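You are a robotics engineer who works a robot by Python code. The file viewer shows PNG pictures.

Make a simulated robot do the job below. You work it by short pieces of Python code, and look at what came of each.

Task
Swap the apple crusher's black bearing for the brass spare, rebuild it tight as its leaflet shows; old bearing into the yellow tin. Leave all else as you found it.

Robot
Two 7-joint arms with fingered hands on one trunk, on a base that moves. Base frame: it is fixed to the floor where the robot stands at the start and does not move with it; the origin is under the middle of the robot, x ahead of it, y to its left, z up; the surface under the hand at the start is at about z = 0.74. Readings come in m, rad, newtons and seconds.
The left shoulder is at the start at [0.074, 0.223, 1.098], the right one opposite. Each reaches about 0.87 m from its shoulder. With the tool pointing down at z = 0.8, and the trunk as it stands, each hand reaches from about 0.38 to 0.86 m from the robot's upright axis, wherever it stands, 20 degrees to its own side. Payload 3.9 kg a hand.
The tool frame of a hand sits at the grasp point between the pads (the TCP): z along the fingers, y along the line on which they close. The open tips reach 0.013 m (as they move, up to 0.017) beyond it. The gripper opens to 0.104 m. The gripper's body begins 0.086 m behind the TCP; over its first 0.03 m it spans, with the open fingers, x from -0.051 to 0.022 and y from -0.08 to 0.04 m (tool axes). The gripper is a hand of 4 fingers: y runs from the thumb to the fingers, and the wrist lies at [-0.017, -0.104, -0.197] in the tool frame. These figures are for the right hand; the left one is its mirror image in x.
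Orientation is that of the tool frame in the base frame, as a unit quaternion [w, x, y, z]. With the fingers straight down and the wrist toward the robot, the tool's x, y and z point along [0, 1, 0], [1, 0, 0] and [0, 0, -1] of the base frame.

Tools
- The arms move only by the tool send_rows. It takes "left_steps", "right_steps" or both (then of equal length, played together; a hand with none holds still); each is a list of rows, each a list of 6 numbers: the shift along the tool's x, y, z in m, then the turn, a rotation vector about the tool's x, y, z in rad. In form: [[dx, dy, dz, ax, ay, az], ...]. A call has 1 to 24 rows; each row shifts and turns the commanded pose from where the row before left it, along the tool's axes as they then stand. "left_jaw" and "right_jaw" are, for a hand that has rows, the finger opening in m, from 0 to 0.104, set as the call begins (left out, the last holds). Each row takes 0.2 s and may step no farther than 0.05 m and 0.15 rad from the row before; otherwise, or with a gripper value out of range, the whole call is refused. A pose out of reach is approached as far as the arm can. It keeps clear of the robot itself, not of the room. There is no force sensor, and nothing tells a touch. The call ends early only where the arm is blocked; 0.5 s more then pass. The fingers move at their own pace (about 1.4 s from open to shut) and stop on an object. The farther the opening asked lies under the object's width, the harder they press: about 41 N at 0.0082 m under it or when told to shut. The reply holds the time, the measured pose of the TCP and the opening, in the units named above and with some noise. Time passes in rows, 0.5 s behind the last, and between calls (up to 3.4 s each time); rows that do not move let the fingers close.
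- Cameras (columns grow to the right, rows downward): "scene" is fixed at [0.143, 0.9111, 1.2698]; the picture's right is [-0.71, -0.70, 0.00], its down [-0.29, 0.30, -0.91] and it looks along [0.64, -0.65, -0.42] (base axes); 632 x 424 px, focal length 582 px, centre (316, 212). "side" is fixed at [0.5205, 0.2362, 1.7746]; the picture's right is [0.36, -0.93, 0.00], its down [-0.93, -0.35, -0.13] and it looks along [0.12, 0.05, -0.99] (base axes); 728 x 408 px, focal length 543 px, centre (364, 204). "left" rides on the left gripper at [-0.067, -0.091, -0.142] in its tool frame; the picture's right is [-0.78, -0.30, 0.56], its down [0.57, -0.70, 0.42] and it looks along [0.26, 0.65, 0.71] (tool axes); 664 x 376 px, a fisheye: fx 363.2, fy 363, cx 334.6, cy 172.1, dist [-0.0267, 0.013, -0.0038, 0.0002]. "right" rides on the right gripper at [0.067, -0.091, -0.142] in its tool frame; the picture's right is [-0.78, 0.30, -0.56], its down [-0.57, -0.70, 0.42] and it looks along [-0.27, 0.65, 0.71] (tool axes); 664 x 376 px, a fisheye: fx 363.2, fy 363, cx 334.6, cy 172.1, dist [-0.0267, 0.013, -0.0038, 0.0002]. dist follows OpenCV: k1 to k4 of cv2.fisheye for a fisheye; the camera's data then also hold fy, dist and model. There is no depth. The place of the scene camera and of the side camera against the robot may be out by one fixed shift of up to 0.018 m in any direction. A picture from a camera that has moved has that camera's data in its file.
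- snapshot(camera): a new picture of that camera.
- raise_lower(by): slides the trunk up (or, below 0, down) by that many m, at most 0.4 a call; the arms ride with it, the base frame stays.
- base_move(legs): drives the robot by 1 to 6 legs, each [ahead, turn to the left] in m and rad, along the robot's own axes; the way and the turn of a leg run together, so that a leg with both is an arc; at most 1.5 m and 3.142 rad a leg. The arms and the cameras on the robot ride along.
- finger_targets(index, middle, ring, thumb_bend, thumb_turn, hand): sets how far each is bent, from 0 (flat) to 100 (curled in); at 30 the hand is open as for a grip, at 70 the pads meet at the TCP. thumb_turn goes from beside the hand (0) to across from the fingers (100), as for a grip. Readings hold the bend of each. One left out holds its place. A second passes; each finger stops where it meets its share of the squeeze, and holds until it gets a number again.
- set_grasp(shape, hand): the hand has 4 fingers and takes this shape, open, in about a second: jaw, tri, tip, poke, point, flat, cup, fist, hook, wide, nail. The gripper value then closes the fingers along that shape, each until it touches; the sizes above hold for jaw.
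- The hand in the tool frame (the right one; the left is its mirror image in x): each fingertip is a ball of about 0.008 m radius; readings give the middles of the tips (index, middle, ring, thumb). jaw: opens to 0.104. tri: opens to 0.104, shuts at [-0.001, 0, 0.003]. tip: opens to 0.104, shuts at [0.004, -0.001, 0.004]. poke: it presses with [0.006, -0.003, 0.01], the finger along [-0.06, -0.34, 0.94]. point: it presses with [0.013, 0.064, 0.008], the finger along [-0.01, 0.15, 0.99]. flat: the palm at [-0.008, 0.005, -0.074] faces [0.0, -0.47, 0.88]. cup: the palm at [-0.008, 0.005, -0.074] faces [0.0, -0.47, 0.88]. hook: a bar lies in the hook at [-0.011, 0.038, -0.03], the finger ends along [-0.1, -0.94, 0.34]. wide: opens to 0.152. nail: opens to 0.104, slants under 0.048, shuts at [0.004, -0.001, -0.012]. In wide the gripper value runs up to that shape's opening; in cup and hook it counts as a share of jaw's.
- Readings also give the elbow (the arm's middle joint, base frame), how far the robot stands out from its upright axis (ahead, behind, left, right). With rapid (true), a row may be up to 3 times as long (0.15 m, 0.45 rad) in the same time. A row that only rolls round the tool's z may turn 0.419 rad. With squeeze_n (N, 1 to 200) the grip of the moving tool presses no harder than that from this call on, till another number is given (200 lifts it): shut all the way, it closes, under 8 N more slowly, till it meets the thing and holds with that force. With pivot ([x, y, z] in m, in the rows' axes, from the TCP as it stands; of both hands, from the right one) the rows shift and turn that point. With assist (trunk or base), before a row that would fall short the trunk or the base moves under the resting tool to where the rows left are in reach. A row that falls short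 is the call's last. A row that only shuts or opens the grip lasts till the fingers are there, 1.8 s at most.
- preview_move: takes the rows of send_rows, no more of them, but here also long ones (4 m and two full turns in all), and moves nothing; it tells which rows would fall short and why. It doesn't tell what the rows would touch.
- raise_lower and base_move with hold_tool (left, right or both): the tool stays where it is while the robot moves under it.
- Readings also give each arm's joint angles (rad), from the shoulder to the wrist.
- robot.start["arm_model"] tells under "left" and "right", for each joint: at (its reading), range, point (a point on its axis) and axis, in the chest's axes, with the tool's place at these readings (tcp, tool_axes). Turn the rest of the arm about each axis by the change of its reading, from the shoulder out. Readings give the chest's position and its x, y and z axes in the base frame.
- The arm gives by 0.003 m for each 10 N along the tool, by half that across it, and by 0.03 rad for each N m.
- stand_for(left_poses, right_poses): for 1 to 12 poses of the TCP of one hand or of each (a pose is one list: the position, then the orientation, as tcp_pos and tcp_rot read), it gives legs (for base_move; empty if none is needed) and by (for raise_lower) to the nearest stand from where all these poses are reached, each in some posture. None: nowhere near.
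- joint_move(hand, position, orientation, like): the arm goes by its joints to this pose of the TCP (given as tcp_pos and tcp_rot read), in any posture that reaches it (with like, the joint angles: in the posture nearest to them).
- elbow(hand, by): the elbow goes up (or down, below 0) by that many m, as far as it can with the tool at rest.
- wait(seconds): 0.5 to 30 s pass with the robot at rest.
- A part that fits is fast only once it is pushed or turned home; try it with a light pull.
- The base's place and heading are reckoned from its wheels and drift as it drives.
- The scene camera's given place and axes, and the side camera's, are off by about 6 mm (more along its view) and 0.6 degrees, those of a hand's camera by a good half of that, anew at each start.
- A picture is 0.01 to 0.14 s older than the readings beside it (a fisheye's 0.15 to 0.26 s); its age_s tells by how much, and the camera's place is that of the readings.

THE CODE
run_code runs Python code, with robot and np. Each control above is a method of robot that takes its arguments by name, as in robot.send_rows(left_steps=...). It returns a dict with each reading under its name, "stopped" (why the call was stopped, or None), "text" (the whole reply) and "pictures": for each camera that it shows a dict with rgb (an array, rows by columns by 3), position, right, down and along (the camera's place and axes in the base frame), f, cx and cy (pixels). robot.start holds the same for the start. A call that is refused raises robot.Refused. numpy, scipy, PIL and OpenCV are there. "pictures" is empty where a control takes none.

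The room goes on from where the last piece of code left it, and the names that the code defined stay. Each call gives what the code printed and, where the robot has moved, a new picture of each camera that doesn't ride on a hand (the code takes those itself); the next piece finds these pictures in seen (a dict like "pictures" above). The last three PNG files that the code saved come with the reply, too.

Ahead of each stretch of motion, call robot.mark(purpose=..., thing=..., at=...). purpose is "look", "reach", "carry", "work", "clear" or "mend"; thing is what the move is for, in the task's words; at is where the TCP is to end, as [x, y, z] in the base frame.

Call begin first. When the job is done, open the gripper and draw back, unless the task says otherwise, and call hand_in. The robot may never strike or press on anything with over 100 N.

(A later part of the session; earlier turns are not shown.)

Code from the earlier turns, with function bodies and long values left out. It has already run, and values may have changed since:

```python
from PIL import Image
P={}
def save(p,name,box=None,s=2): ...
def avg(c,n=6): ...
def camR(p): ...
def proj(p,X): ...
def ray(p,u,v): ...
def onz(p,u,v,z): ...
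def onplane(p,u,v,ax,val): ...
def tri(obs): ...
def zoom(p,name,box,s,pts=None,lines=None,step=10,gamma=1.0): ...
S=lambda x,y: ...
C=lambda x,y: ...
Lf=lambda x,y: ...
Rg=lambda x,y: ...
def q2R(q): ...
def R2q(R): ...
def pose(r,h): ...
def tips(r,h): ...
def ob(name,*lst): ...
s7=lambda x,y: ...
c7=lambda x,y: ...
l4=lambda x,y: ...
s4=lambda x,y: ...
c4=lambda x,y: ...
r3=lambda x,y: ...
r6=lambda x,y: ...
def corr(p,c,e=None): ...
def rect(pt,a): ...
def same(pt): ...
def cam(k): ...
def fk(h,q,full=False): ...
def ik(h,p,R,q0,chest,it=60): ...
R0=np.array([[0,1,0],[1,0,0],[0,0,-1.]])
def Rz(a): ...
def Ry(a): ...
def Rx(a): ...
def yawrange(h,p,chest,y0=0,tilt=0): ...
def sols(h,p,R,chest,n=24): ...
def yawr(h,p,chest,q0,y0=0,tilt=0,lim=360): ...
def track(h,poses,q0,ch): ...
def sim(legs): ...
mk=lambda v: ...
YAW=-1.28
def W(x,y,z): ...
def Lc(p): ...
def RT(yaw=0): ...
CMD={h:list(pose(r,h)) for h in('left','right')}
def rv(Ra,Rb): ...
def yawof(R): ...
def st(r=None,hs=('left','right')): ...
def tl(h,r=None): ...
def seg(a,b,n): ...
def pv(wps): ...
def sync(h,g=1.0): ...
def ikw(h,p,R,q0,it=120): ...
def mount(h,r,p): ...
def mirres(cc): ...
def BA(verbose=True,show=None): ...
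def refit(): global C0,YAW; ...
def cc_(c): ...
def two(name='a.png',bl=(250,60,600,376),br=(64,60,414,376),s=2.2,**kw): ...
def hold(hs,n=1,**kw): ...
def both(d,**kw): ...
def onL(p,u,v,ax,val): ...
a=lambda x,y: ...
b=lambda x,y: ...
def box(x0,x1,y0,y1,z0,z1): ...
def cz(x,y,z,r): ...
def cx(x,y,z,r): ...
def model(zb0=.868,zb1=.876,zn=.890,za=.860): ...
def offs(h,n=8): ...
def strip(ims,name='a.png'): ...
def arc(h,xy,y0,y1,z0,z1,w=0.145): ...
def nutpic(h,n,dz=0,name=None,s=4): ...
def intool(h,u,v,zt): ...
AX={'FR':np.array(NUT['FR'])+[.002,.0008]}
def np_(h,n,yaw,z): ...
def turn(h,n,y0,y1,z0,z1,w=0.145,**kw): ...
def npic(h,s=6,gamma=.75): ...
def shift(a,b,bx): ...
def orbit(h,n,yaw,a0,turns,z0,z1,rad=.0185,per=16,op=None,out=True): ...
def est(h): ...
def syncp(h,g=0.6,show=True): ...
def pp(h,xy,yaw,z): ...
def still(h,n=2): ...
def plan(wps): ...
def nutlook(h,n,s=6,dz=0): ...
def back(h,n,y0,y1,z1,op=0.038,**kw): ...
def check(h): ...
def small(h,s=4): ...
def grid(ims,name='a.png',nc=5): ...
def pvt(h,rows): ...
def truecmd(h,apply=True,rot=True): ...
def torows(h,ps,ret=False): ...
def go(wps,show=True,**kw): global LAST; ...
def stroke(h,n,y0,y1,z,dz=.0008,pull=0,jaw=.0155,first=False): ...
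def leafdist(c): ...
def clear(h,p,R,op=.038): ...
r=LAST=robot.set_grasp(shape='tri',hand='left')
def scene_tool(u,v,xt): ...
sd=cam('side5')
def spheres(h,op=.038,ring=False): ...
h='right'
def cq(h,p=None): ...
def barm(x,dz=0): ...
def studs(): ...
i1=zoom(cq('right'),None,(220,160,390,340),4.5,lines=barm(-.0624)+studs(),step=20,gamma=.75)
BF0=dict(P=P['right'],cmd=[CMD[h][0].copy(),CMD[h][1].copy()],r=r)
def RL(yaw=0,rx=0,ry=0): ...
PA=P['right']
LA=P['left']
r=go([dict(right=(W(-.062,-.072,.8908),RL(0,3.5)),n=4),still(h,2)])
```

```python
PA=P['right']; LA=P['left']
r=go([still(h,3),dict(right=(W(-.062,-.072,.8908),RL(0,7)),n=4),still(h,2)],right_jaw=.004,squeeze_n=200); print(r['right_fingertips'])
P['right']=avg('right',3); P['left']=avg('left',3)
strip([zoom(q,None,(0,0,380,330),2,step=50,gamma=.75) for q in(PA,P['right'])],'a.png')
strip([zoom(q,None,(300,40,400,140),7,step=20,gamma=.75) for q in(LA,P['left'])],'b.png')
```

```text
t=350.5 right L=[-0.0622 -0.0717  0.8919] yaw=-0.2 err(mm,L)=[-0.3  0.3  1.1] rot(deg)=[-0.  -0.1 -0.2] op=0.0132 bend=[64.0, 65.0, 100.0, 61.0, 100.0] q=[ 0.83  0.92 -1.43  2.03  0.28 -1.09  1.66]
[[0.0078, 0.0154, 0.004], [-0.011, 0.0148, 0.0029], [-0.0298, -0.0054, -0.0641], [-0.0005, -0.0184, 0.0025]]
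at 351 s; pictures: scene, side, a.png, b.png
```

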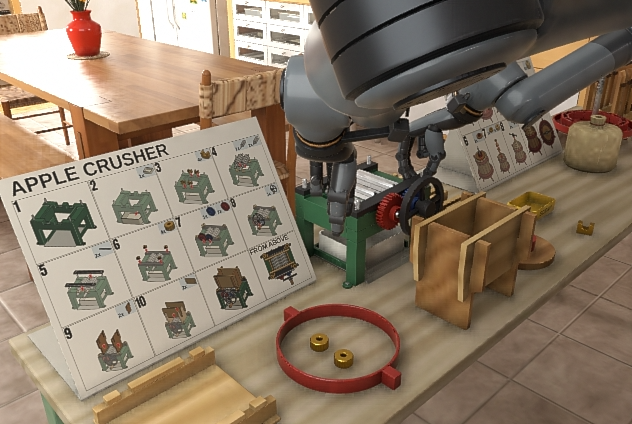

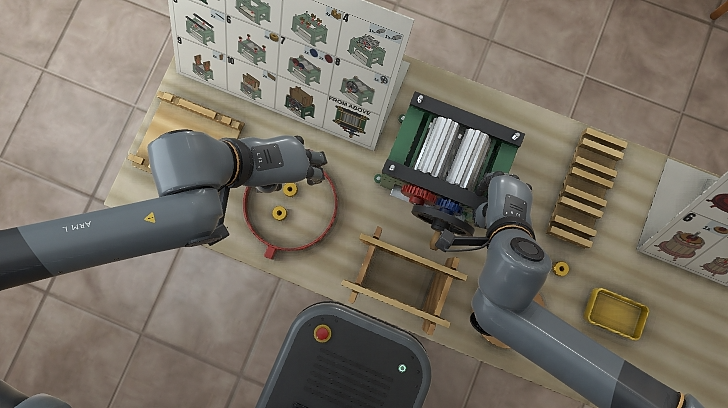

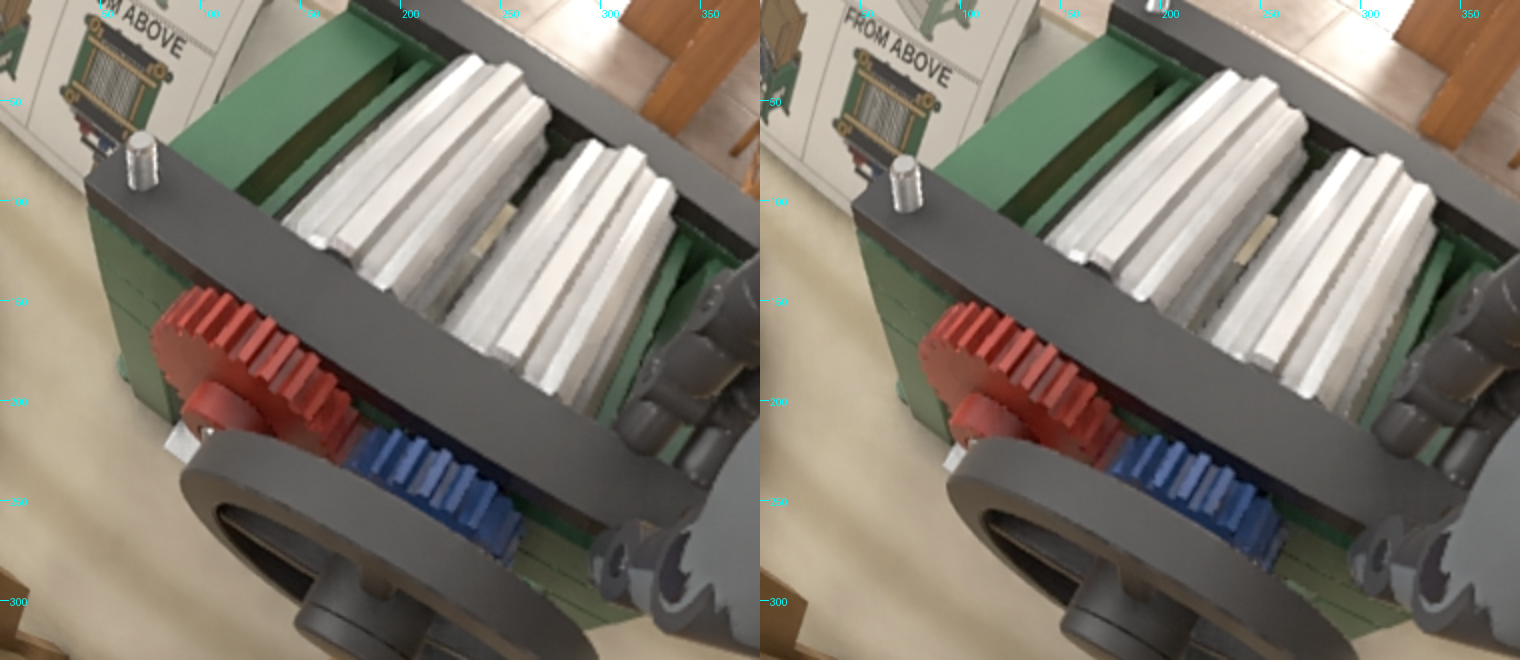

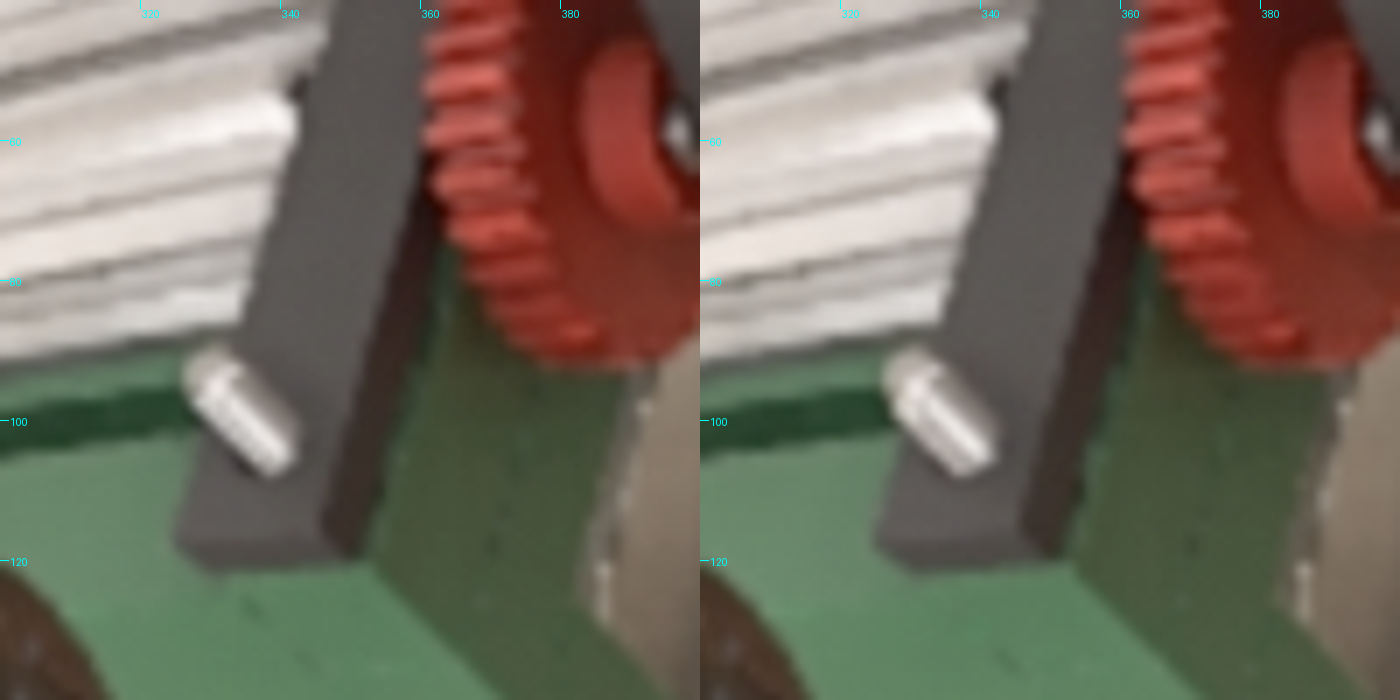

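```python
print('cider',Lc(onz(sd,460+707/4,110+558/4,.745)),Lc(onz(sd,460+832/4,110+195/4,.745)),onL(cam('scene5'),420+78/5,40+152/5,1,-.395))
def boxd(c,lo,hi): return np.linalg.norm(np.maximum(np.maximum(np.array(lo)-c,c-np.array(hi)),0),axis=1)
def obst(c):
    d={'leaf':leafdist(c)}
    c2=c*[1,-1,1]+[.008,-.26,0]; d['cider']=leafdist(c2)
    d['frame']=np.minimum(boxd(c,[-.076,-.099,.74],[.078,.099,.868]),np.minimum(boxd(c,[-.076,-.099,.74],[-.051,.099,.8735]),boxd(c,[.053,-.099,.74],[.078,.099,.8735])))
    d['stud']=np.min([boxd(c,[*(AX[k]-.004),.87],[*(AX[k]+.004),.896]) for k in AX],0)
    cyl=lambda y,R,x0,x1:np.hypot(np.maximum(np.hypot(c[:,1]-y,c[:,2]-.8655)-R,0),np.maximum(np.maximum(x0-c[:,0],c[:,0]-x1),0))
    d['wheel']=cyl(-.027,.054,-.118,-.105); d['gear']=np.minimum(cyl(.027,.032,-.091,-.079),cyl(-.027,.025,-.091,-.079)); d['roll']=np.minimum(cyl(.027,.0255,-.047,.049),cyl(-.027,.0255,-.047,.049))
    d['hopper']=boxd(c,[-.294,-.093,.74],[-.162,.093,.898]); d['rack']=boxd(c,[-.042,-.305,.74],[.171,-.226,.7712]); d['table']=c[:,2]-.742
    return d
def sph(h,p,R,op=.032,ring=False):
    S_=spheres(h,op,ring); return Lc(p+S_[:,:3]@R.T),S_[:,3]
def clr(h,p,R,op=.032,ring=False,lim=15):
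    c,r_=sph(h,p,R,op,ring); return {k:round(float((v-r_).min()*1000)) for k,v in obst(c).items() if (v-r_).min()*1000<lim}
def hh(pl,pr,op=.03):
    a,ra=sph('left',*pl,op); b,rb=sph('right',*pr,op); return round(1000*(np.linalg.norm(a[:,None]-b[None],axis=2)-ra[:,None]-rb[None]).min())
ch=np.array(LAST['chest position']); CR=np.array(LAST['chest axes']).T; print(ch)
for tl_,tr_ in[(0,14),(0,20),(8,12),(12,12),(5,18)]:
    print('tilts',tl_,tr_,'hands',hh((W(-.063,.072,.881),RL(0,-tl_)),(W(-.063,-.072,.881),RL(0,tr_))))
    print('  front',clr('left',W(-.063,.072,.881),RL(0,-tl_)),' back',clr('left',W(.065,.067,.881),RL(0,-tl_)),clr('right',W(.065,-.08,.881),RL(0,tr_)))
    for x_ in(-.0265,.034,.095):
        pl=(W(x_,-.18,.779),RL(0,-tl_)); q,e=ikw('left',*pl,[.6,0,-.5,1.3,.2,-1.2,.6],200)
        print('  rack',x_,round(e,4),q.round(2),clr('left',*pl),clr('right',W(x_,-.324,.779),RL(0,tr_)))
```

```text
cider [-0.0079 -0.3956  0.745 ] [ 0.1811 -0.3965  0.745 ] [ 0.1398 -0.395   1.0088]
[0.1818 0.1943 1.2763]
tilts 0 14 hands -21
  front {'frame': 1, 'stud': 12, 'gear': 5, 'roll': 4}  back {'frame': 0, 'stud': 12, 'roll': 6} {'frame': 0, 'stud': 10}
  rack -0.0265 0.0 [ 0.6  -0.32 -0.88  0.73 -0.35 -1.02  1.28] {} {'rack': 3}
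  rack 0.034 0.0003 [ 1.16 -0.35 -2.05  0.35  1.   -0.73  1.57] {} {'cider': -5, 'rack': 3}
  rack 0.095 0.0558 [ 1.13 -0.4  -2.46  0.1   1.6  -0.64  1.35] {} {'cider': -12, 'rack': 3}
tilts 0 20 hands -3
  front {'frame': 1, 'stud': 12, 'gear': 5, 'roll': 4}  back {'frame': 0, 'stud': 12, 'roll': 6} {'frame': 0, 'stud': 11}
  rack -0.0265 0.0 [ 0.6  -0.32 -0.88  0.73 -0.35 -1.02  1.28] {} {'cider': 10, 'rack': 4}
  rack 0.034 0.0003 [ 1.16 -0.35 -2.05  0.35  1.   -0.73  1.57] {} {'cider': -12, 'rack': 4}
  rack 0.095 0.0558 [ 1.13 -0.4  -2.46  0.1   1.6  -0.64  1.35] {} {'cider': -16, 'rack': 4}
tilts 8 12 hands -8
  front {'frame': 0, 'stud': 12, 'gear': 4, 'roll': 4}  back {'leaf': 7, 'frame': 0, 'stud': 12, 'roll': 6} {'frame': 0, 'stud': 10}
  rack -0.0265 0.0001 [ 0.5  -0.27 -0.82  0.86 -0.37 -0.93  1.25] {} {'rack': 3}
  rack 0.034 0.0002 [ 0.82 -0.36 -0.78  0.41 -0.21 -0.73  1.3 ] {} {'cider': -2, 'rack': 3}
  rack 0.095 0.0447 [ 1.12 -0.38 -2.45  0.1   1.63 -0.51  1.37] {} {'cider': -9, 'rack': 3}
tilts 12 12 hands 4
  front {'frame': -1, 'stud': 12, 'gear': 4, 'roll': 4}  back {'leaf': 1, 'frame': 0, 'stud': 12, 'roll': 6} {'frame': 0, 'stud': 10}
  rack -0.0265 0.0001 [ 0.45 -0.25 -0.8   0.91 -0.36 -0.88  1.24] {'frame': 8, 'stud': 9} {'rack': 3}
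  rack 0.034 0.0001 [ 0.75 -0.32 -0.74  0.51 -0.22 -0.7   1.28] {'frame': 8, 'stud': 10} {'cider': -2, 'rack': 3}
  rack 0.095 0.044 [ 1.15 -0.33 -2.47  0.18  1.65 -0.44  1.44] {'frame': 8, 'stud': 10} {'cider': -9, 'rack': 3}
tilts 5 18 hands 3
  front {'frame': 0, 'stud': 12, 'gear': 4, 'roll': 4}  back {'leaf': 11, 'frame': 0, 'stud': 12, 'roll': 6} {'frame': 0, 'stud': 11}
  rack -0.0265 0.0002 [ 0.53 -0.29 -0.84  0.81 -0.37 -0.97  1.26] {} {'cider': 12, 'rack': 3}
  rack 0.034 0.0003 [ 0.89 -0.4  -0.84  0.29 -0.16 -0.72  1.33] {} {'cider': -11, 'rack': 3}
  rack 0.095 0.0484 [ 1.12 -0.39 -2.45  0.1   1.62 -0.56  1.36] {} {'cider': -16, 'rack': 3}
at 351 s; pictures: none, as the robot has not moved
```

```python
_sp=spheres
def spheres(h,op=.038,ring=False):
    L=_sp(h,op,ring)[:-4]; s=-1 if h=='left' else 1
    return np.vstack([L,[s*.071,-.101,-.153,.027],[s*.04,-.09,-.16,.015]])
P['side']=avg('side',3); sd=cam('side5')
print('nuts',Lc(onz(sd,510+97/6,115+828/6,.755)),Lc(onz(sd,510+309/6,115+922/6,.755)))
for tl_,tr_ in[(0,14),(4,12),(8,10),(4,16)]:
    print('tilts',tl_,tr_,'hands',hh((W(-.063,.072,.881),RL(0,-tl_)),(W(-.063,-.072,.881),RL(0,tr_))))
    for yc in(-.24,-.25,-.26):
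        pl=(W(-.094,yc+.072,.7625),RL(0,-tl_)); q,e=ikw('left',*pl,[.6,0,-.5,1.3,.2,-1.2,.6],200)
        print('  nuts',yc,round(e,4),q.round(2),(CR@fk('left',q,True)[3][3]+ch).round(2),clr('left',*pl,lim=25),clr('right',W(-.094,yc-.072,.7625),RL(0,tr_),lim=25))
w=[dict(left=(W(-.09,.13,.94),RL(-15,-4)),right=(None,RL(0,14))),dict(left=(W(-.063,.072,.915),RL(0,-5))),dict(left=(W(-.063,.072,.8818),None))]
pv(w)
w+=[dict(left=(W(-.063,.072,.93),None),right=(W(-.063,-.072,.93),None)),dict(left=(W(-.094,-.18,.93),None),right=(W(-.094,-.324,.93),None),v=.05),dict(left=(W(-.094,-.18,.7625),None),right=(W(-.094,-.324,.7625),None),v=.05)]
pv(w)
```

```text
nuts [-0.0937 -0.2019  0.755 ] [-0.0965 -0.2727  0.755 ]
tilts 0 14 hands -11
  nuts -0.24 0.0003 [ 0.32 -0.25 -0.95  1.01 -0.5  -1.11  1.27] [0.35 0.31 1.02] {'frame': 17, 'hopper': 16, 'table': 7} {'rack': 3, 'table': 6}
  nuts -0.25 0.0 [ 0.35 -0.27 -0.97  0.96 -0.49 -1.1   1.29] [0.36 0.3  1.02] {'table': 7} {'rack': 7, 'table': 6}
  nuts -0.26 0.0 [ 0.38 -0.3  -0.97  0.91 -0.49 -1.1   1.32] [0.36 0.3  1.03] {'rack': 21, 'table': 7} {'rack': 15, 'table': 6}
tilts 4 12 hands -7
  nuts -0.24 0.0002 [ 0.28 -0.23 -0.93  1.06 -0.5  -1.05  1.26] [0.34 0.32 1.01] {'frame': 10, 'stud': 21, 'hopper': 5, 'table': 8} {'rack': 2, 'table': 6}
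  nuts -0.25 0.0002 [ 0.31 -0.25 -0.94  1.01 -0.5  -1.05  1.29] [0.35 0.31 1.02] {'frame': 20, 'hopper': 15, 'table': 8} {'rack': 6, 'table': 6}
  nuts -0.26 0.0003 [ 0.33 -0.28 -0.94  0.97 -0.5  -1.04  1.31] [0.35 0.3  1.02] {'hopper': 24, 'rack': 22, 'table': 8} {'rack': 14, 'table': 6}
tilts 8 10 hands -2
  nuts -0.24 0.0001 [ 0.24 -0.21 -0.9   1.1  -0.5  -0.99  1.26] [0.34 0.33 1.01] {'frame': 3, 'stud': 16, 'wheel': 18, 'hopper': -5, 'table': 7} {'rack': 2, 'table': 7}
  nuts -0.25 0.0001 [ 0.26 -0.23 -0.91  1.06 -0.5  -0.99  1.28] [0.34 0.32 1.01] {'frame': 13, 'stud': 25, 'hopper': 4, 'table': 7} {'rack': 6, 'table': 7}
  nuts -0.26 0.0002 [ 0.29 -0.25 -0.92  1.02 -0.5  -0.98  1.3 ] [0.34 0.31 1.02] {'frame': 23, 'hopper': 13, 'rack': 23, 'table': 7} {'rack': 14, 'table': 7}
tilts 4 16 hands 4
  nuts -0.24 0.0002 [ 0.28 -0.23 -0.93  1.06 -0.5  -1.05  1.26] [0.34 0.32 1.01] {'frame': 10, 'stud': 21, 'hopper': 5, 'table': 8} {'rack': 3, 'table': 6}
  nuts -0.25 0.0002 [ 0.31 -0.25 -0.94  1.01 -0.5  -1.05  1.29] [0.35 0.31 1.02] {'frame': 20, 'hopper': 15, 'table': 8} {'rack': 7, 'table': 6}
  nuts -0.26 0.0003 [ 0.33 -0.28 -0.94  0.97 -0.5  -1.04  1.31] [0.35 0.3  1.02] {'hopper': 24, 'rack': 22, 'table': 8} {'rack': 15, 'table': 6}
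8 every row is in reach
left fingertips at the last pose, as now bent (base frame): [[0.727, 0.252, 0.88], [0.727, 0.272, 0.877], [0.693, 0.297, 0.933], [0.673, 0.262, 0.879]]
right fingertips at the last pose, as now bent (base frame): [[0.713, 0.127, 0.889], [0.712, 0.108, 0.886], [0.692, 0.074, 0.946], [0.68, 0.119, 0.889]]
20 every row is in reach
left fingertips at the last pose, as now bent (base frame): [[0.691, 0.001, 0.76], [0.691, 0.02, 0.758], [0.658, 0.045, 0.814], [0.637, 0.01, 0.76]]
right fingertips at the last pose, as now bent (base frame): [[0.676, -0.124, 0.761], [0.675, -0.143, 0.758], [0.655, -0.177, 0.818], [0.642, -0.132, 0.761]]
at 351 s; pictures: scene, side
```

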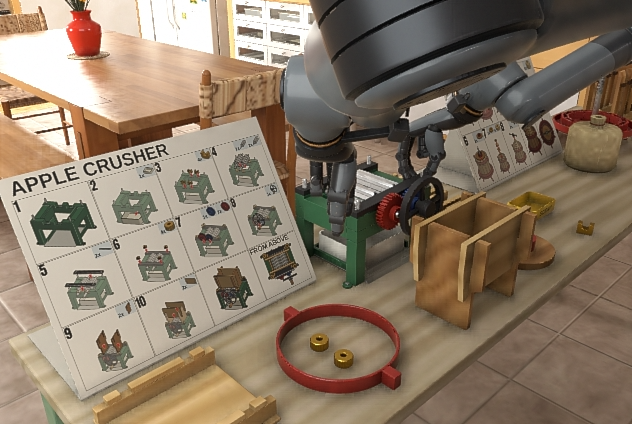

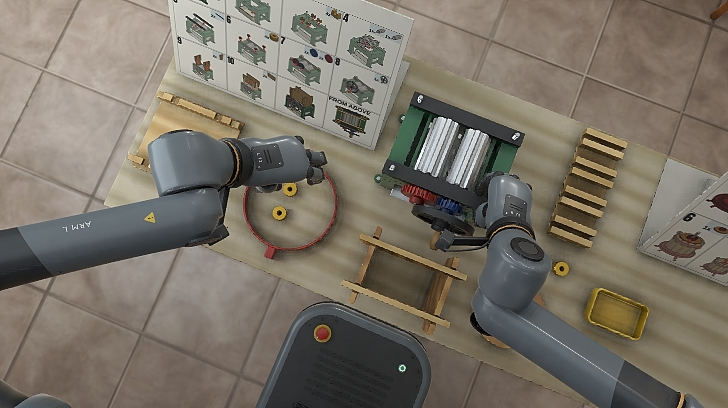

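```python
truecmd('left')
robot.mark(purpose='reach',thing='front bar',at=[float(v) for v in W(-.063,.078,.882)])
print(hh((W(-.063,.078,.882),RL(0,-5)),(W(-.062,-.072,.889),RL(0,16))),hh((W(-.063,.078,.91),RL(0,-5)),(W(-.062,-.072,.889),RL(0,16))))
w=[dict(left=(W(-.09,.14,.935),RL(-15,-5)),right=(W(-.062,-.072,.888),RL(0,16))),dict(left=(W(-.0628,.078,.915),RL(0,-5)),v=.025),dict(left=(W(-.0628,.078,.900),None),v=.01),still('left',2)]
r=go(w,left_jaw=.033,right_jaw=.009); print(r['right_fingertips'])
P['left']=avg('left',3); P['right']=avg('right',3); P['side']=avg('side',3)
strip([zoom(cq('left'),None,(270,150,460,340),4,lines=barm(-.063,.001)+studs(),step=20,gamma=.75),zoom(P['right'],None,(220,150,410,340),4,step=20,gamma=.75)]); zoom(P['side'],'b.png',(330,130,560,330),4,step=20)
```

```text
truecmd left [ 0.5 -0.8 -0.2] [-0.   -0.    0.01]
14 14
t=353.4 left L=[-0.062   0.078   0.8998] yaw=0.2 err(mm,L)=[ 0.9  0.  -0.3] rot(deg)=[-0.1  0.   0.2] op=0.0333 bend=[57.0, 57.0, 95.0, 57.0, 100.0] q=[ 0.3   0.66 -0.85  2.04  0.13 -1.29  1.13]
t=353.4 right L=[-0.0621 -0.0726  0.8902] yaw=0.1 err(mm,L)=[-0.2 -0.6  2.2] rot(deg)=[ 0.3 -0.   0.1] op=0.0132 bend=[69.0, 63.0, 100.0, 63.0, 100.0] q=[ 0.76  0.99 -1.4   2.03  0.24 -0.89  1.73]
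[[0.0079, 0.0109, 0.0026], [-0.0117, 0.0159, 0.0052], [-0.0298, -0.0054, -0.0641], [0.0012, -0.0169, 0.0029]]
at 353 s; pictures: scene, side, a.png, b.png
```

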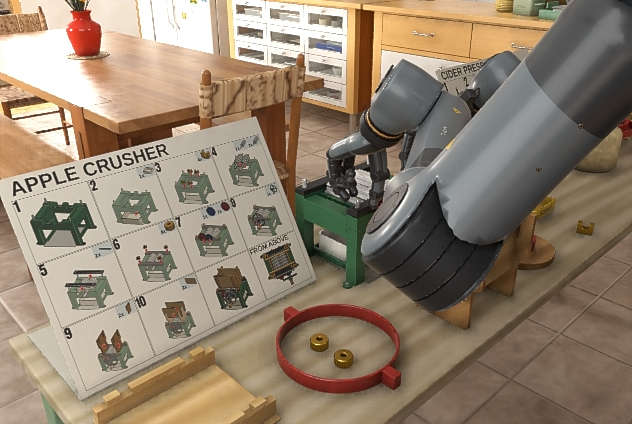

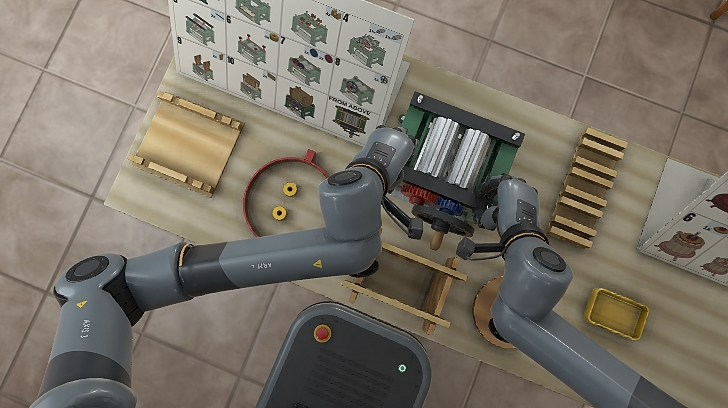

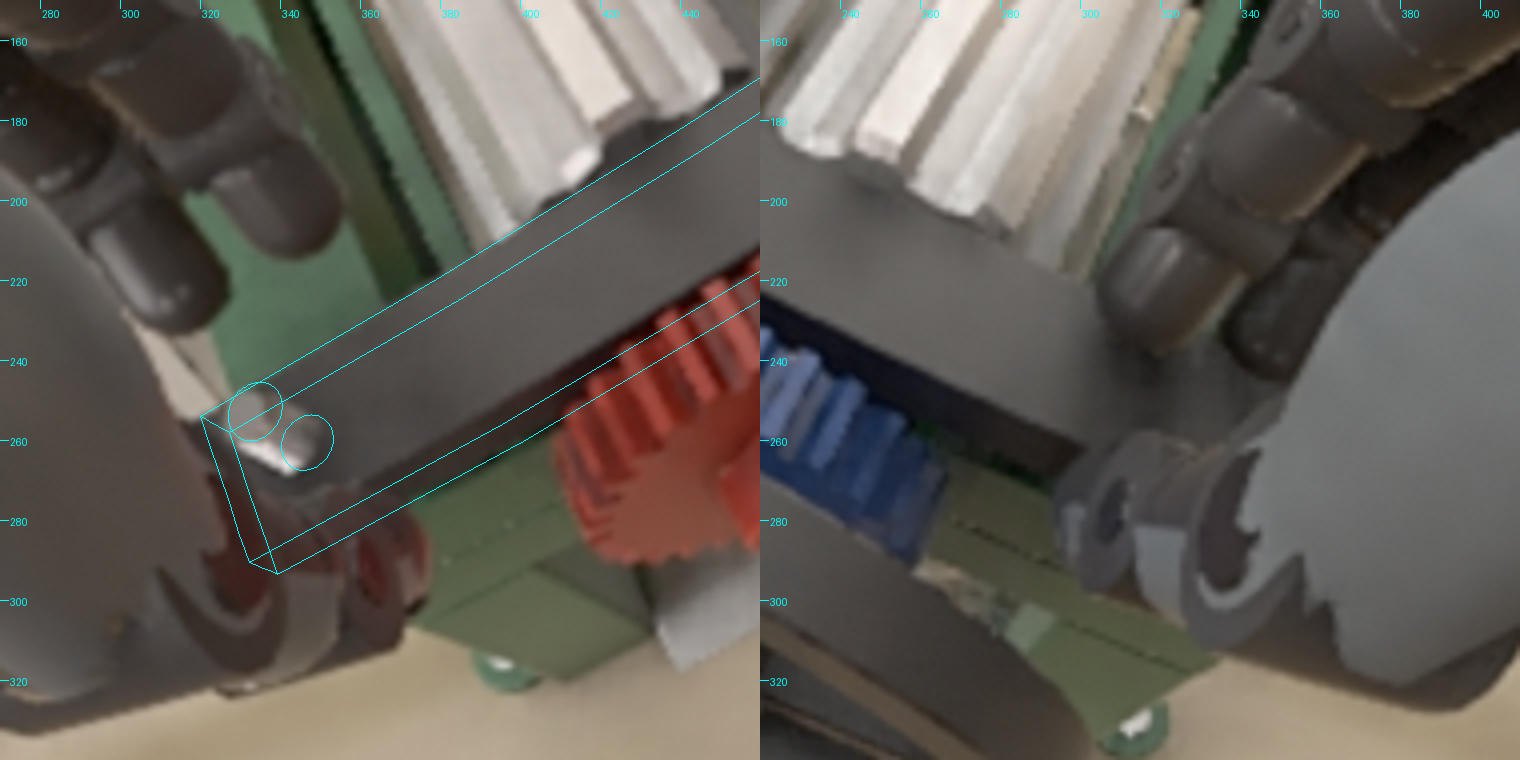

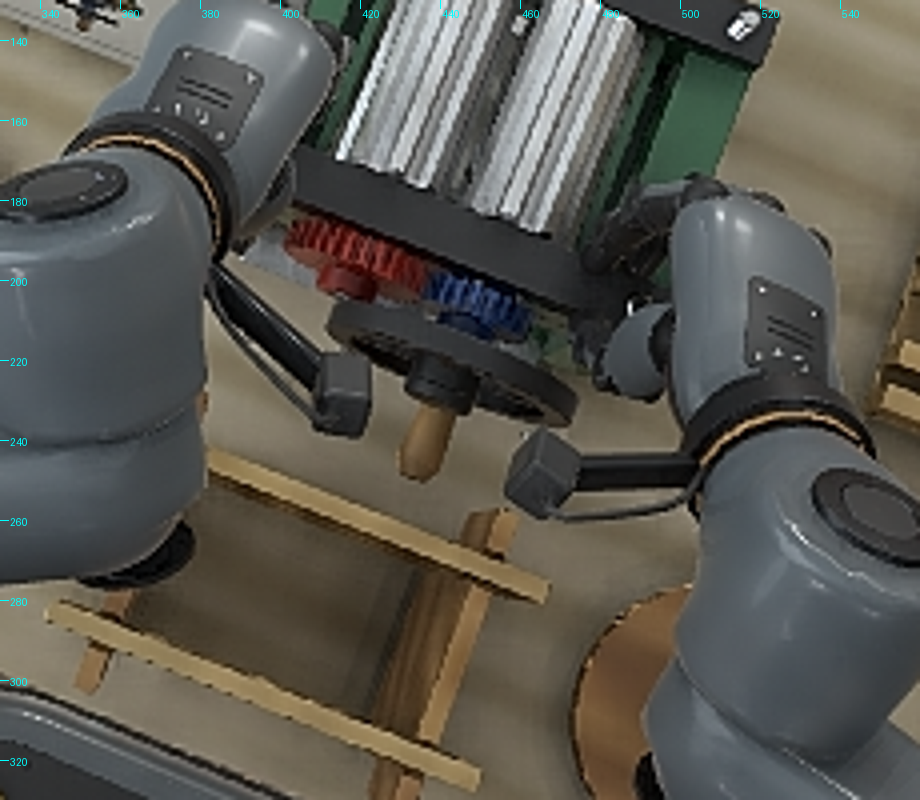

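```python
robot.mark(purpose='mend',thing='front bar',at=[float(v) for v in W(-.0625,-.074,.8815)])
r=go([dict(right=(W(-.062,-.072,.8835),RL(0,6)),left=(W(-.0622,.078,.89),None),n=4)],show=False)
r=go([dict(right=(None,None),left=(W(-.0622,.078,.8815),None),n=3),dict(right=(W(-.0625,-.075,.8815),None),n=2),still('right',1)],right_jaw=.031)
for c in('left','right'): P[c]=avg(c,3)
strip([zoom(cq('left'),None,(270,150,460,340),4,lines=barm(-.063)+studs(),step=20,gamma=.75),zoom(cq('right'),None,(220,150,410,340),4,lines=barm(-.063)+studs(),step=20,gamma=.75)],'a.png')
r=hold(['left','right'],n=4,left_jaw=.0125,right_jaw=.0125); print(r['left_fingertips'],r['right_fingertips'])
for c in('left','right'): P[c]=avg(c,3)
strip([zoom(cq('left'),None,(270,150,460,340),4,step=20,gamma=.75),zoom(cq('right'),None,(220,150,410,340),4,step=20,gamma=.75)],'b.png')
BF0=dict(P={c:P[c] for c in('left','right')},cmd={c:[CMD[c][0].copy(),CMD[c][1].copy()] for c in CMD},r=r)
```

```text
t=356.2 left L=[-0.0622  0.0783  0.882 ] yaw=0.1 err(mm,L)=[0.  0.3 0.5] rot(deg)=[-0.2  0.1  0.1] op=0.0333 bend=[57.0, 57.0, 95.0, 57.0, 100.0] q=[ 0.29  0.65 -0.86  1.99  0.1  -1.24  1.13]
t=356.2 right L=[-0.0632 -0.0752  0.8813] yaw=0.1 err(mm,L)=[-0.7 -0.2 -0.2] rot(deg)=[ 0.2 -0.2  0.1] op=0.0305 bend=[58.0, 58.0, 95.0, 58.0, 100.0] q=[ 0.83  0.92 -1.44  2.01  0.26 -1.09  1.66]
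t=358.1 left L=[-0.0618  0.078   0.8819] yaw=0.2 err(mm,L)=[0.5 0.1 0.4] rot(deg)=[-0.2 -0.   0.2] op=0.0157 bend=[63.0, 63.0, 100.0, 63.0, 100.0] q=[ 0.29  0.65 -0.87  1.99  0.1  -1.24  1.14]
t=358.1 right L=[-0.0629 -0.0754  0.8809] yaw=0.1 err(mm,L)=[-0.4 -0.5 -0.6] rot(deg)=[ 0.2 -0.2  0.1] op=0.0168 bend=[63.0, 63.0, 100.0, 62.0, 100.0] q=[ 0.83  0.92 -1.44  2.01  0.26 -1.09  1.66]
[[-0.0077, 0.0156, 0.0035], [0.0113, 0.0171, 0.0036], [0.0301, -0.0059, -0.0625], [-0.0001, -0.0183, 0.003]] [[0.0081, 0.0172, 0.0042], [-0.0113, 0.0166, 0.0043], [-0.0303, -0.0057, -0.063], [0.0001, -0.0177, 0.0017]]
at 358 s; pictures: scene, side, a.png, b.png
```

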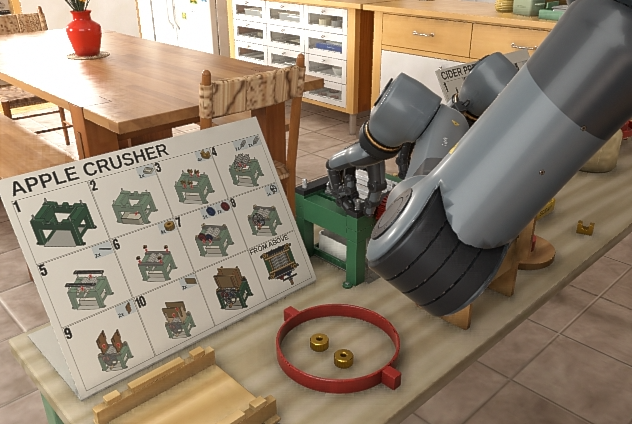

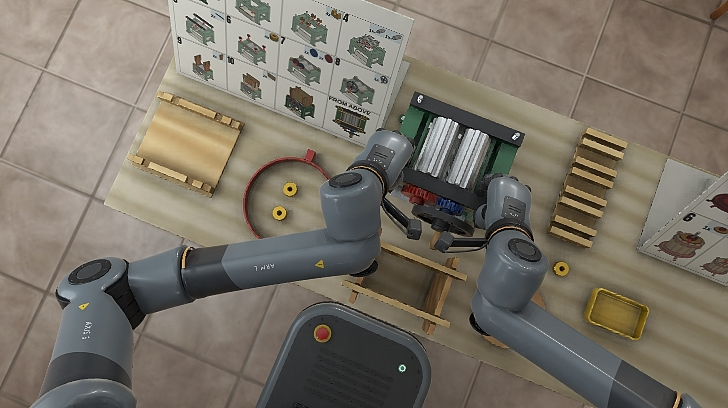

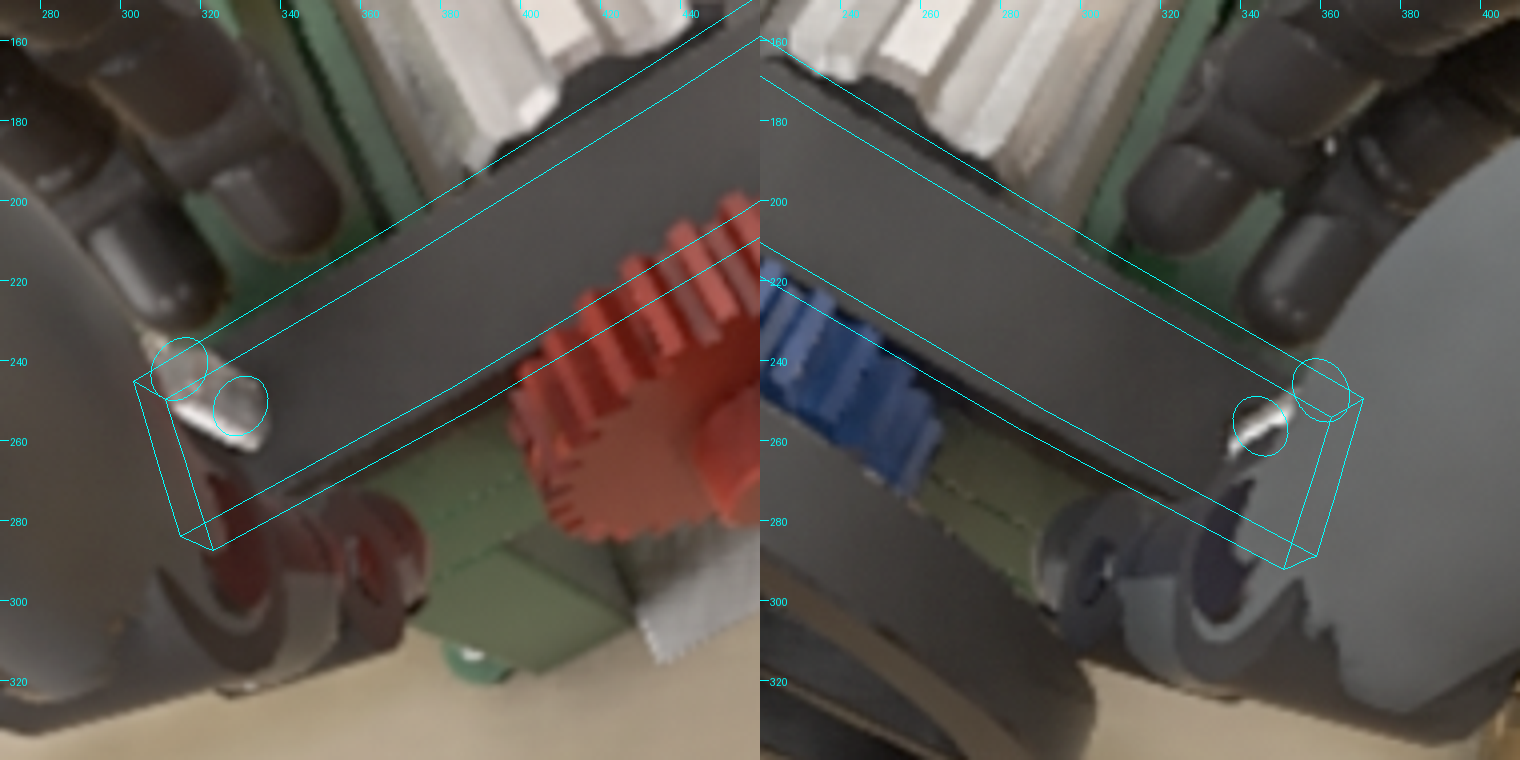

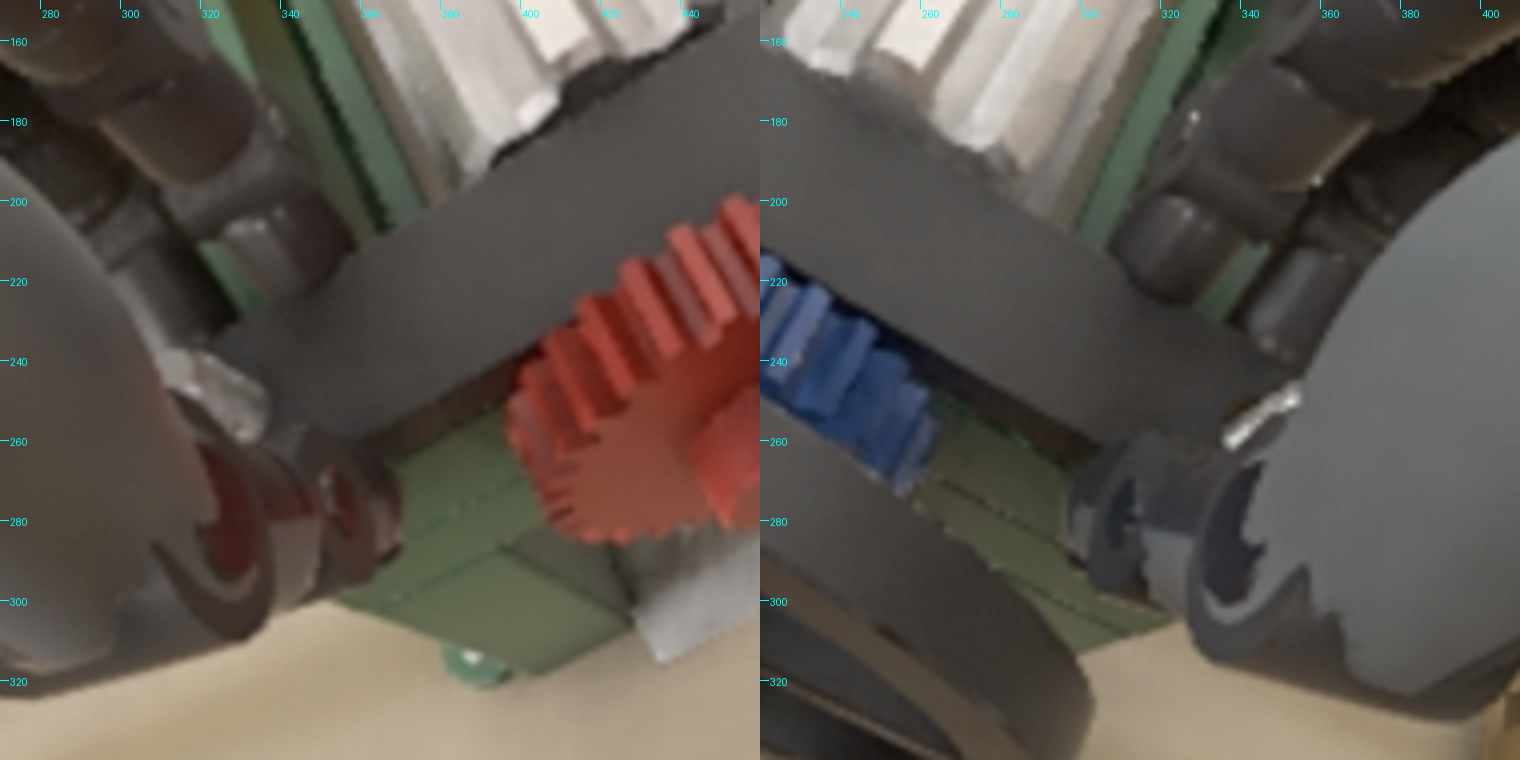

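```python
import inspect
for c in ['left','right','side','scene']: P[c]=avg(c,3)
Image.fromarray(P['side']['rgb']).resize((1456,816),Image.BICUBIC).save('a.png')
Image.fromarray(P['scene']['rgb']).resize((1264,848),Image.BICUBIC).save('b.png')
strip([Image.fromarray(P['left']['rgb']),Image.fromarray(P['right']['rgb'])],'c.png')
st(); print(LAST['text'])
```

```text
t=358.1 left L=[-0.0618  0.078   0.8819] yaw=0.2 err(mm,L)=[0.5 0.1 0.4] rot(deg)=[-0.2 -0.   0.2] op=0.0157 bend=[63.0, 63.0, 100.0, 63.0, 100.0] q=[ 0.29  0.65 -0.87  1.99  0.1  -1.24  1.14]
t=358.1 right L=[-0.0629 -0.0754  0.8809] yaw=0.1 err(mm,L)=[-0.4 -0.5 -0.6] rot(deg)=[ 0.2 -0.2  0.1] op=0.0168 bend=[63.0, 63.0, 100.0, 62.0, 100.0] q=[ 0.83  0.92 -1.44  2.01  0.26 -1.09  1.66]
time_s: 358.1
left_tcp_pos: [0.7006, 0.2682, 0.8819]
left_tcp_rot: [0.032, 0.712, 0.701, -0.032]
left_opening: 0.0157
left_shape: tri
left_bend: [63.0, 63.0, 100.0, 63.0, 100.0]
left_fingertips: [[-0.0077, 0.0156, 0.0035], [0.0113, 0.0171, 0.0036], [0.0301, -0.0059, -0.0625], [-0.0001, -0.0183, 0.003]]
left_joint angles: [0.286, 0.651, -0.866, 1.991, 0.101, -1.241, 1.136]
left_elbow: [0.3639, 0.5651, 1.0498]
right_tcp_pos: [0.6965, 0.1148, 0.8809]
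right_tcp_rot: [-0.037, 0.712, 0.7, 0.04]
right_opening: 0.0168
right_shape: tri
right_bend: [63.0, 63.0, 100.0, 62.0, 100.0]
right_fingertips: [[0.0081, 0.0172, 0.0042], [-0.0113, 0.0166, 0.0043], [-0.0303, -0.0057, -0.063], [0.0001, -0.0177, 0.0017]]
right_joint angles: [0.827, 0.918, -1.445, 2.009, 0.262, -1.086, 1.66]
right_elbow: [0.4373, -0.222, 1.1667]
left joints allow a turn about the tool's z of: [4.189, -0.524]
right joints allow a turn about the tool's z of: [0.698, -6.283]
trunk travel left (down, up): [-0.729, 0.211]
robot x, y, heading: [0.1799, 0.1936, -0.033]
stands out: [0.577, 0.239, 0.451, 0.476]
chest position: [0.1792, 0.1945, 1.276]
chest axes: [[0.9995, -0.0329, -0.0003], [0.0329, 0.9995, 0.0001], [0.0003, -0.0001, 1.0]]
at 358 s; pictures: a.png, b.png, c.png
```

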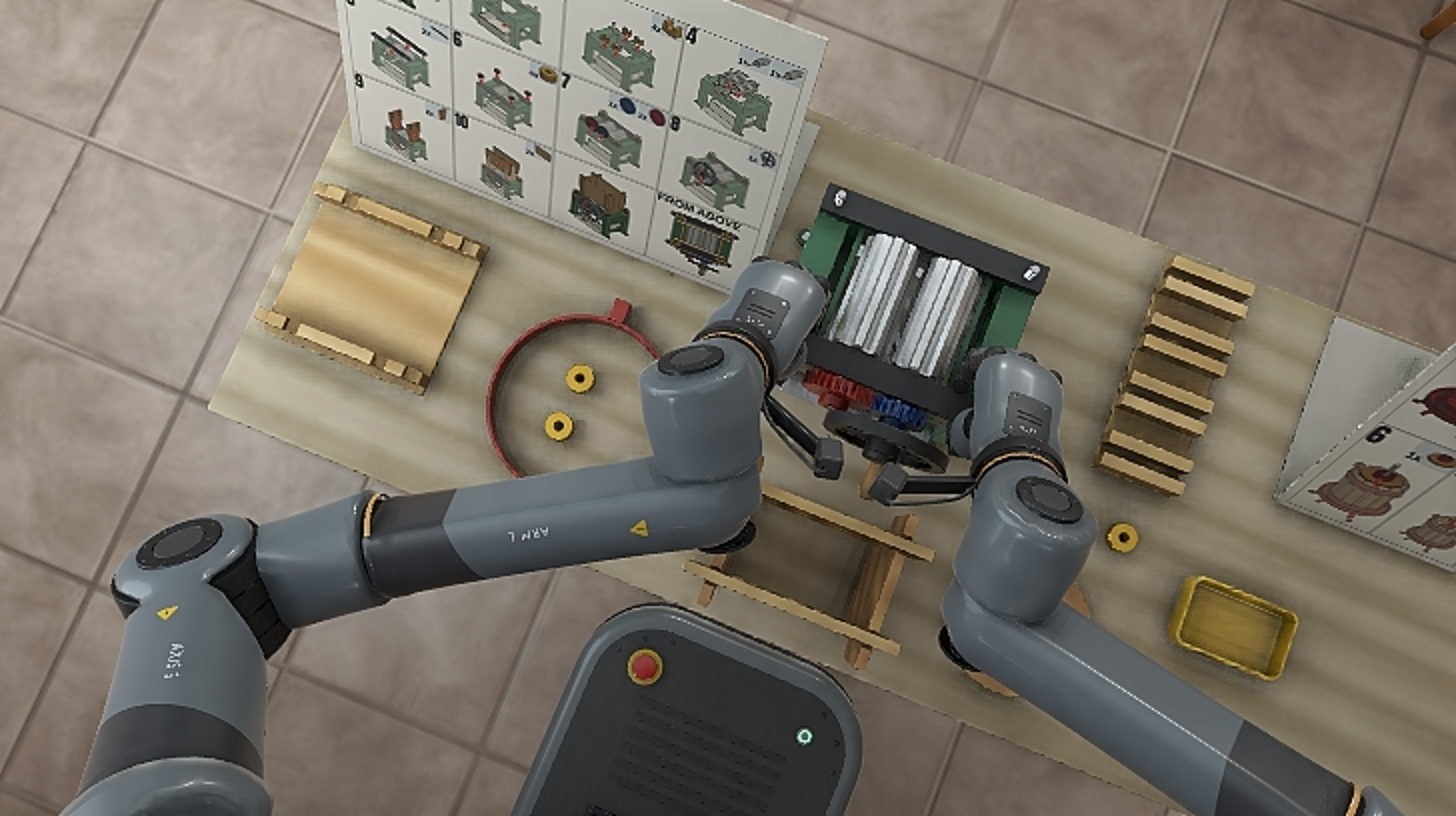

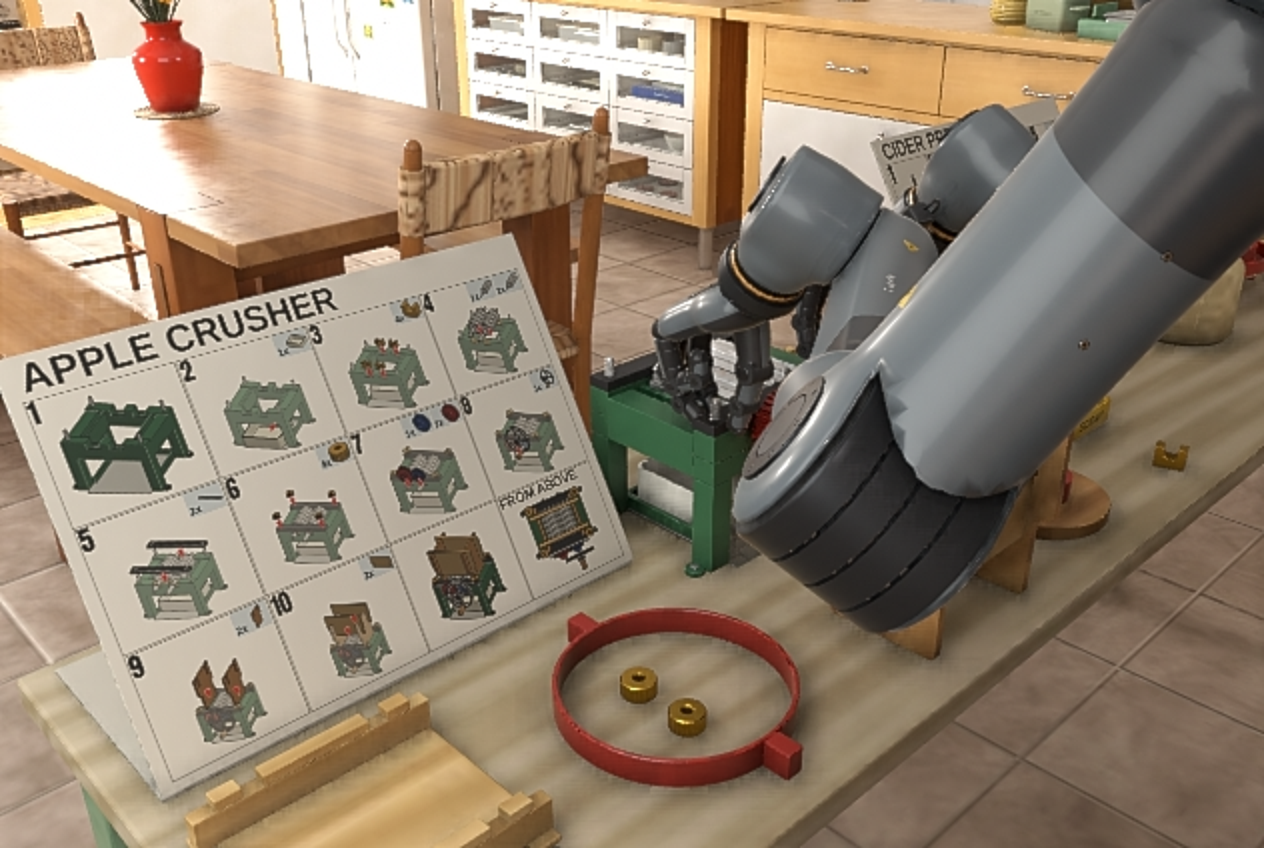

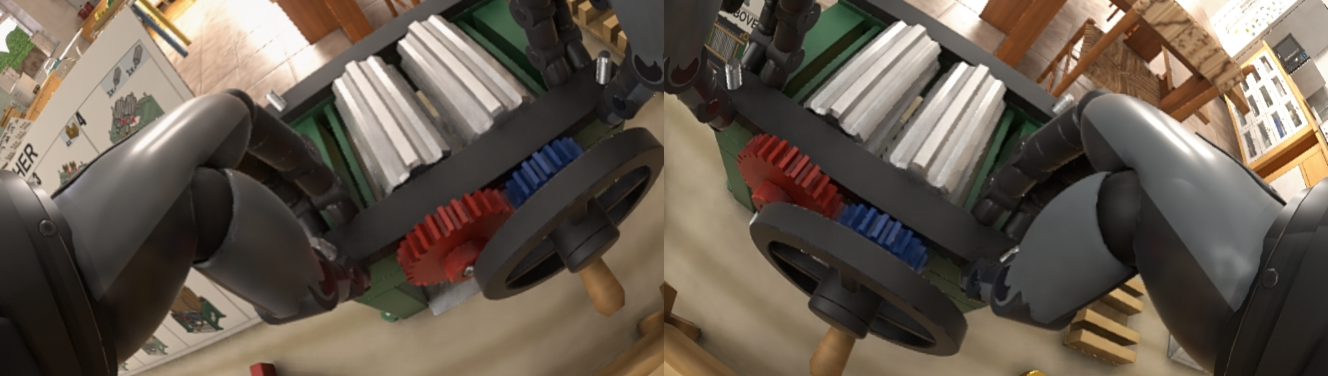

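```python
def up2(dz,dx=0,dy=0,**k): 
    d=Rz(YAW)@np.array([dx,dy,dz]); return dict({h:(B0[h]+d,None) for h in ('left','right')},**k)
B0={h:CMD[h][0].copy() for h in CMD}
robot.mark(purpose='carry',thing='front bar',at=list(W(-.094,-.329,.7625)))
go([up2(.008,n=4),up2(.008,n=1)])
for c in ['left','right','side']: P[c]=avg(c,2)
a=Image.new('RGB',(1328,752))
for i,(S) in enumerate([BF0['P'],P]):
    a.paste(Image.fromarray(S['left']['rgb']),(0,376*i)); a.paste(Image.fromarray(S['right']['rgb']),(664,376*i))
a.save('a.png')
```

```text
t=359.6 left L=[-0.0632  0.0782  0.8889] yaw=0.1 err(mm,L)=[-1.   0.2 -0.6] rot(deg)=[-0.2  0.1  0.1] op=0.0163 bend=[63.0, 64.0, 100.0, 62.0, 100.0] q=[ 0.29  0.65 -0.86  2.01  0.11 -1.26  1.13]
t=359.6 right L=[-0.0629 -0.075   0.8905] yaw=0.1 err(mm,L)=[-0.4 -0.   1. ] rot(deg)=[ 0.2 -0.   0.1] op=0.017 bend=[63.0, 64.0, 100.0, 62.0, 100.0] q=[ 0.83  0.93 -1.44  2.03  0.28 -1.1   1.65]
at 360 s; pictures: scene, side, a.png
```

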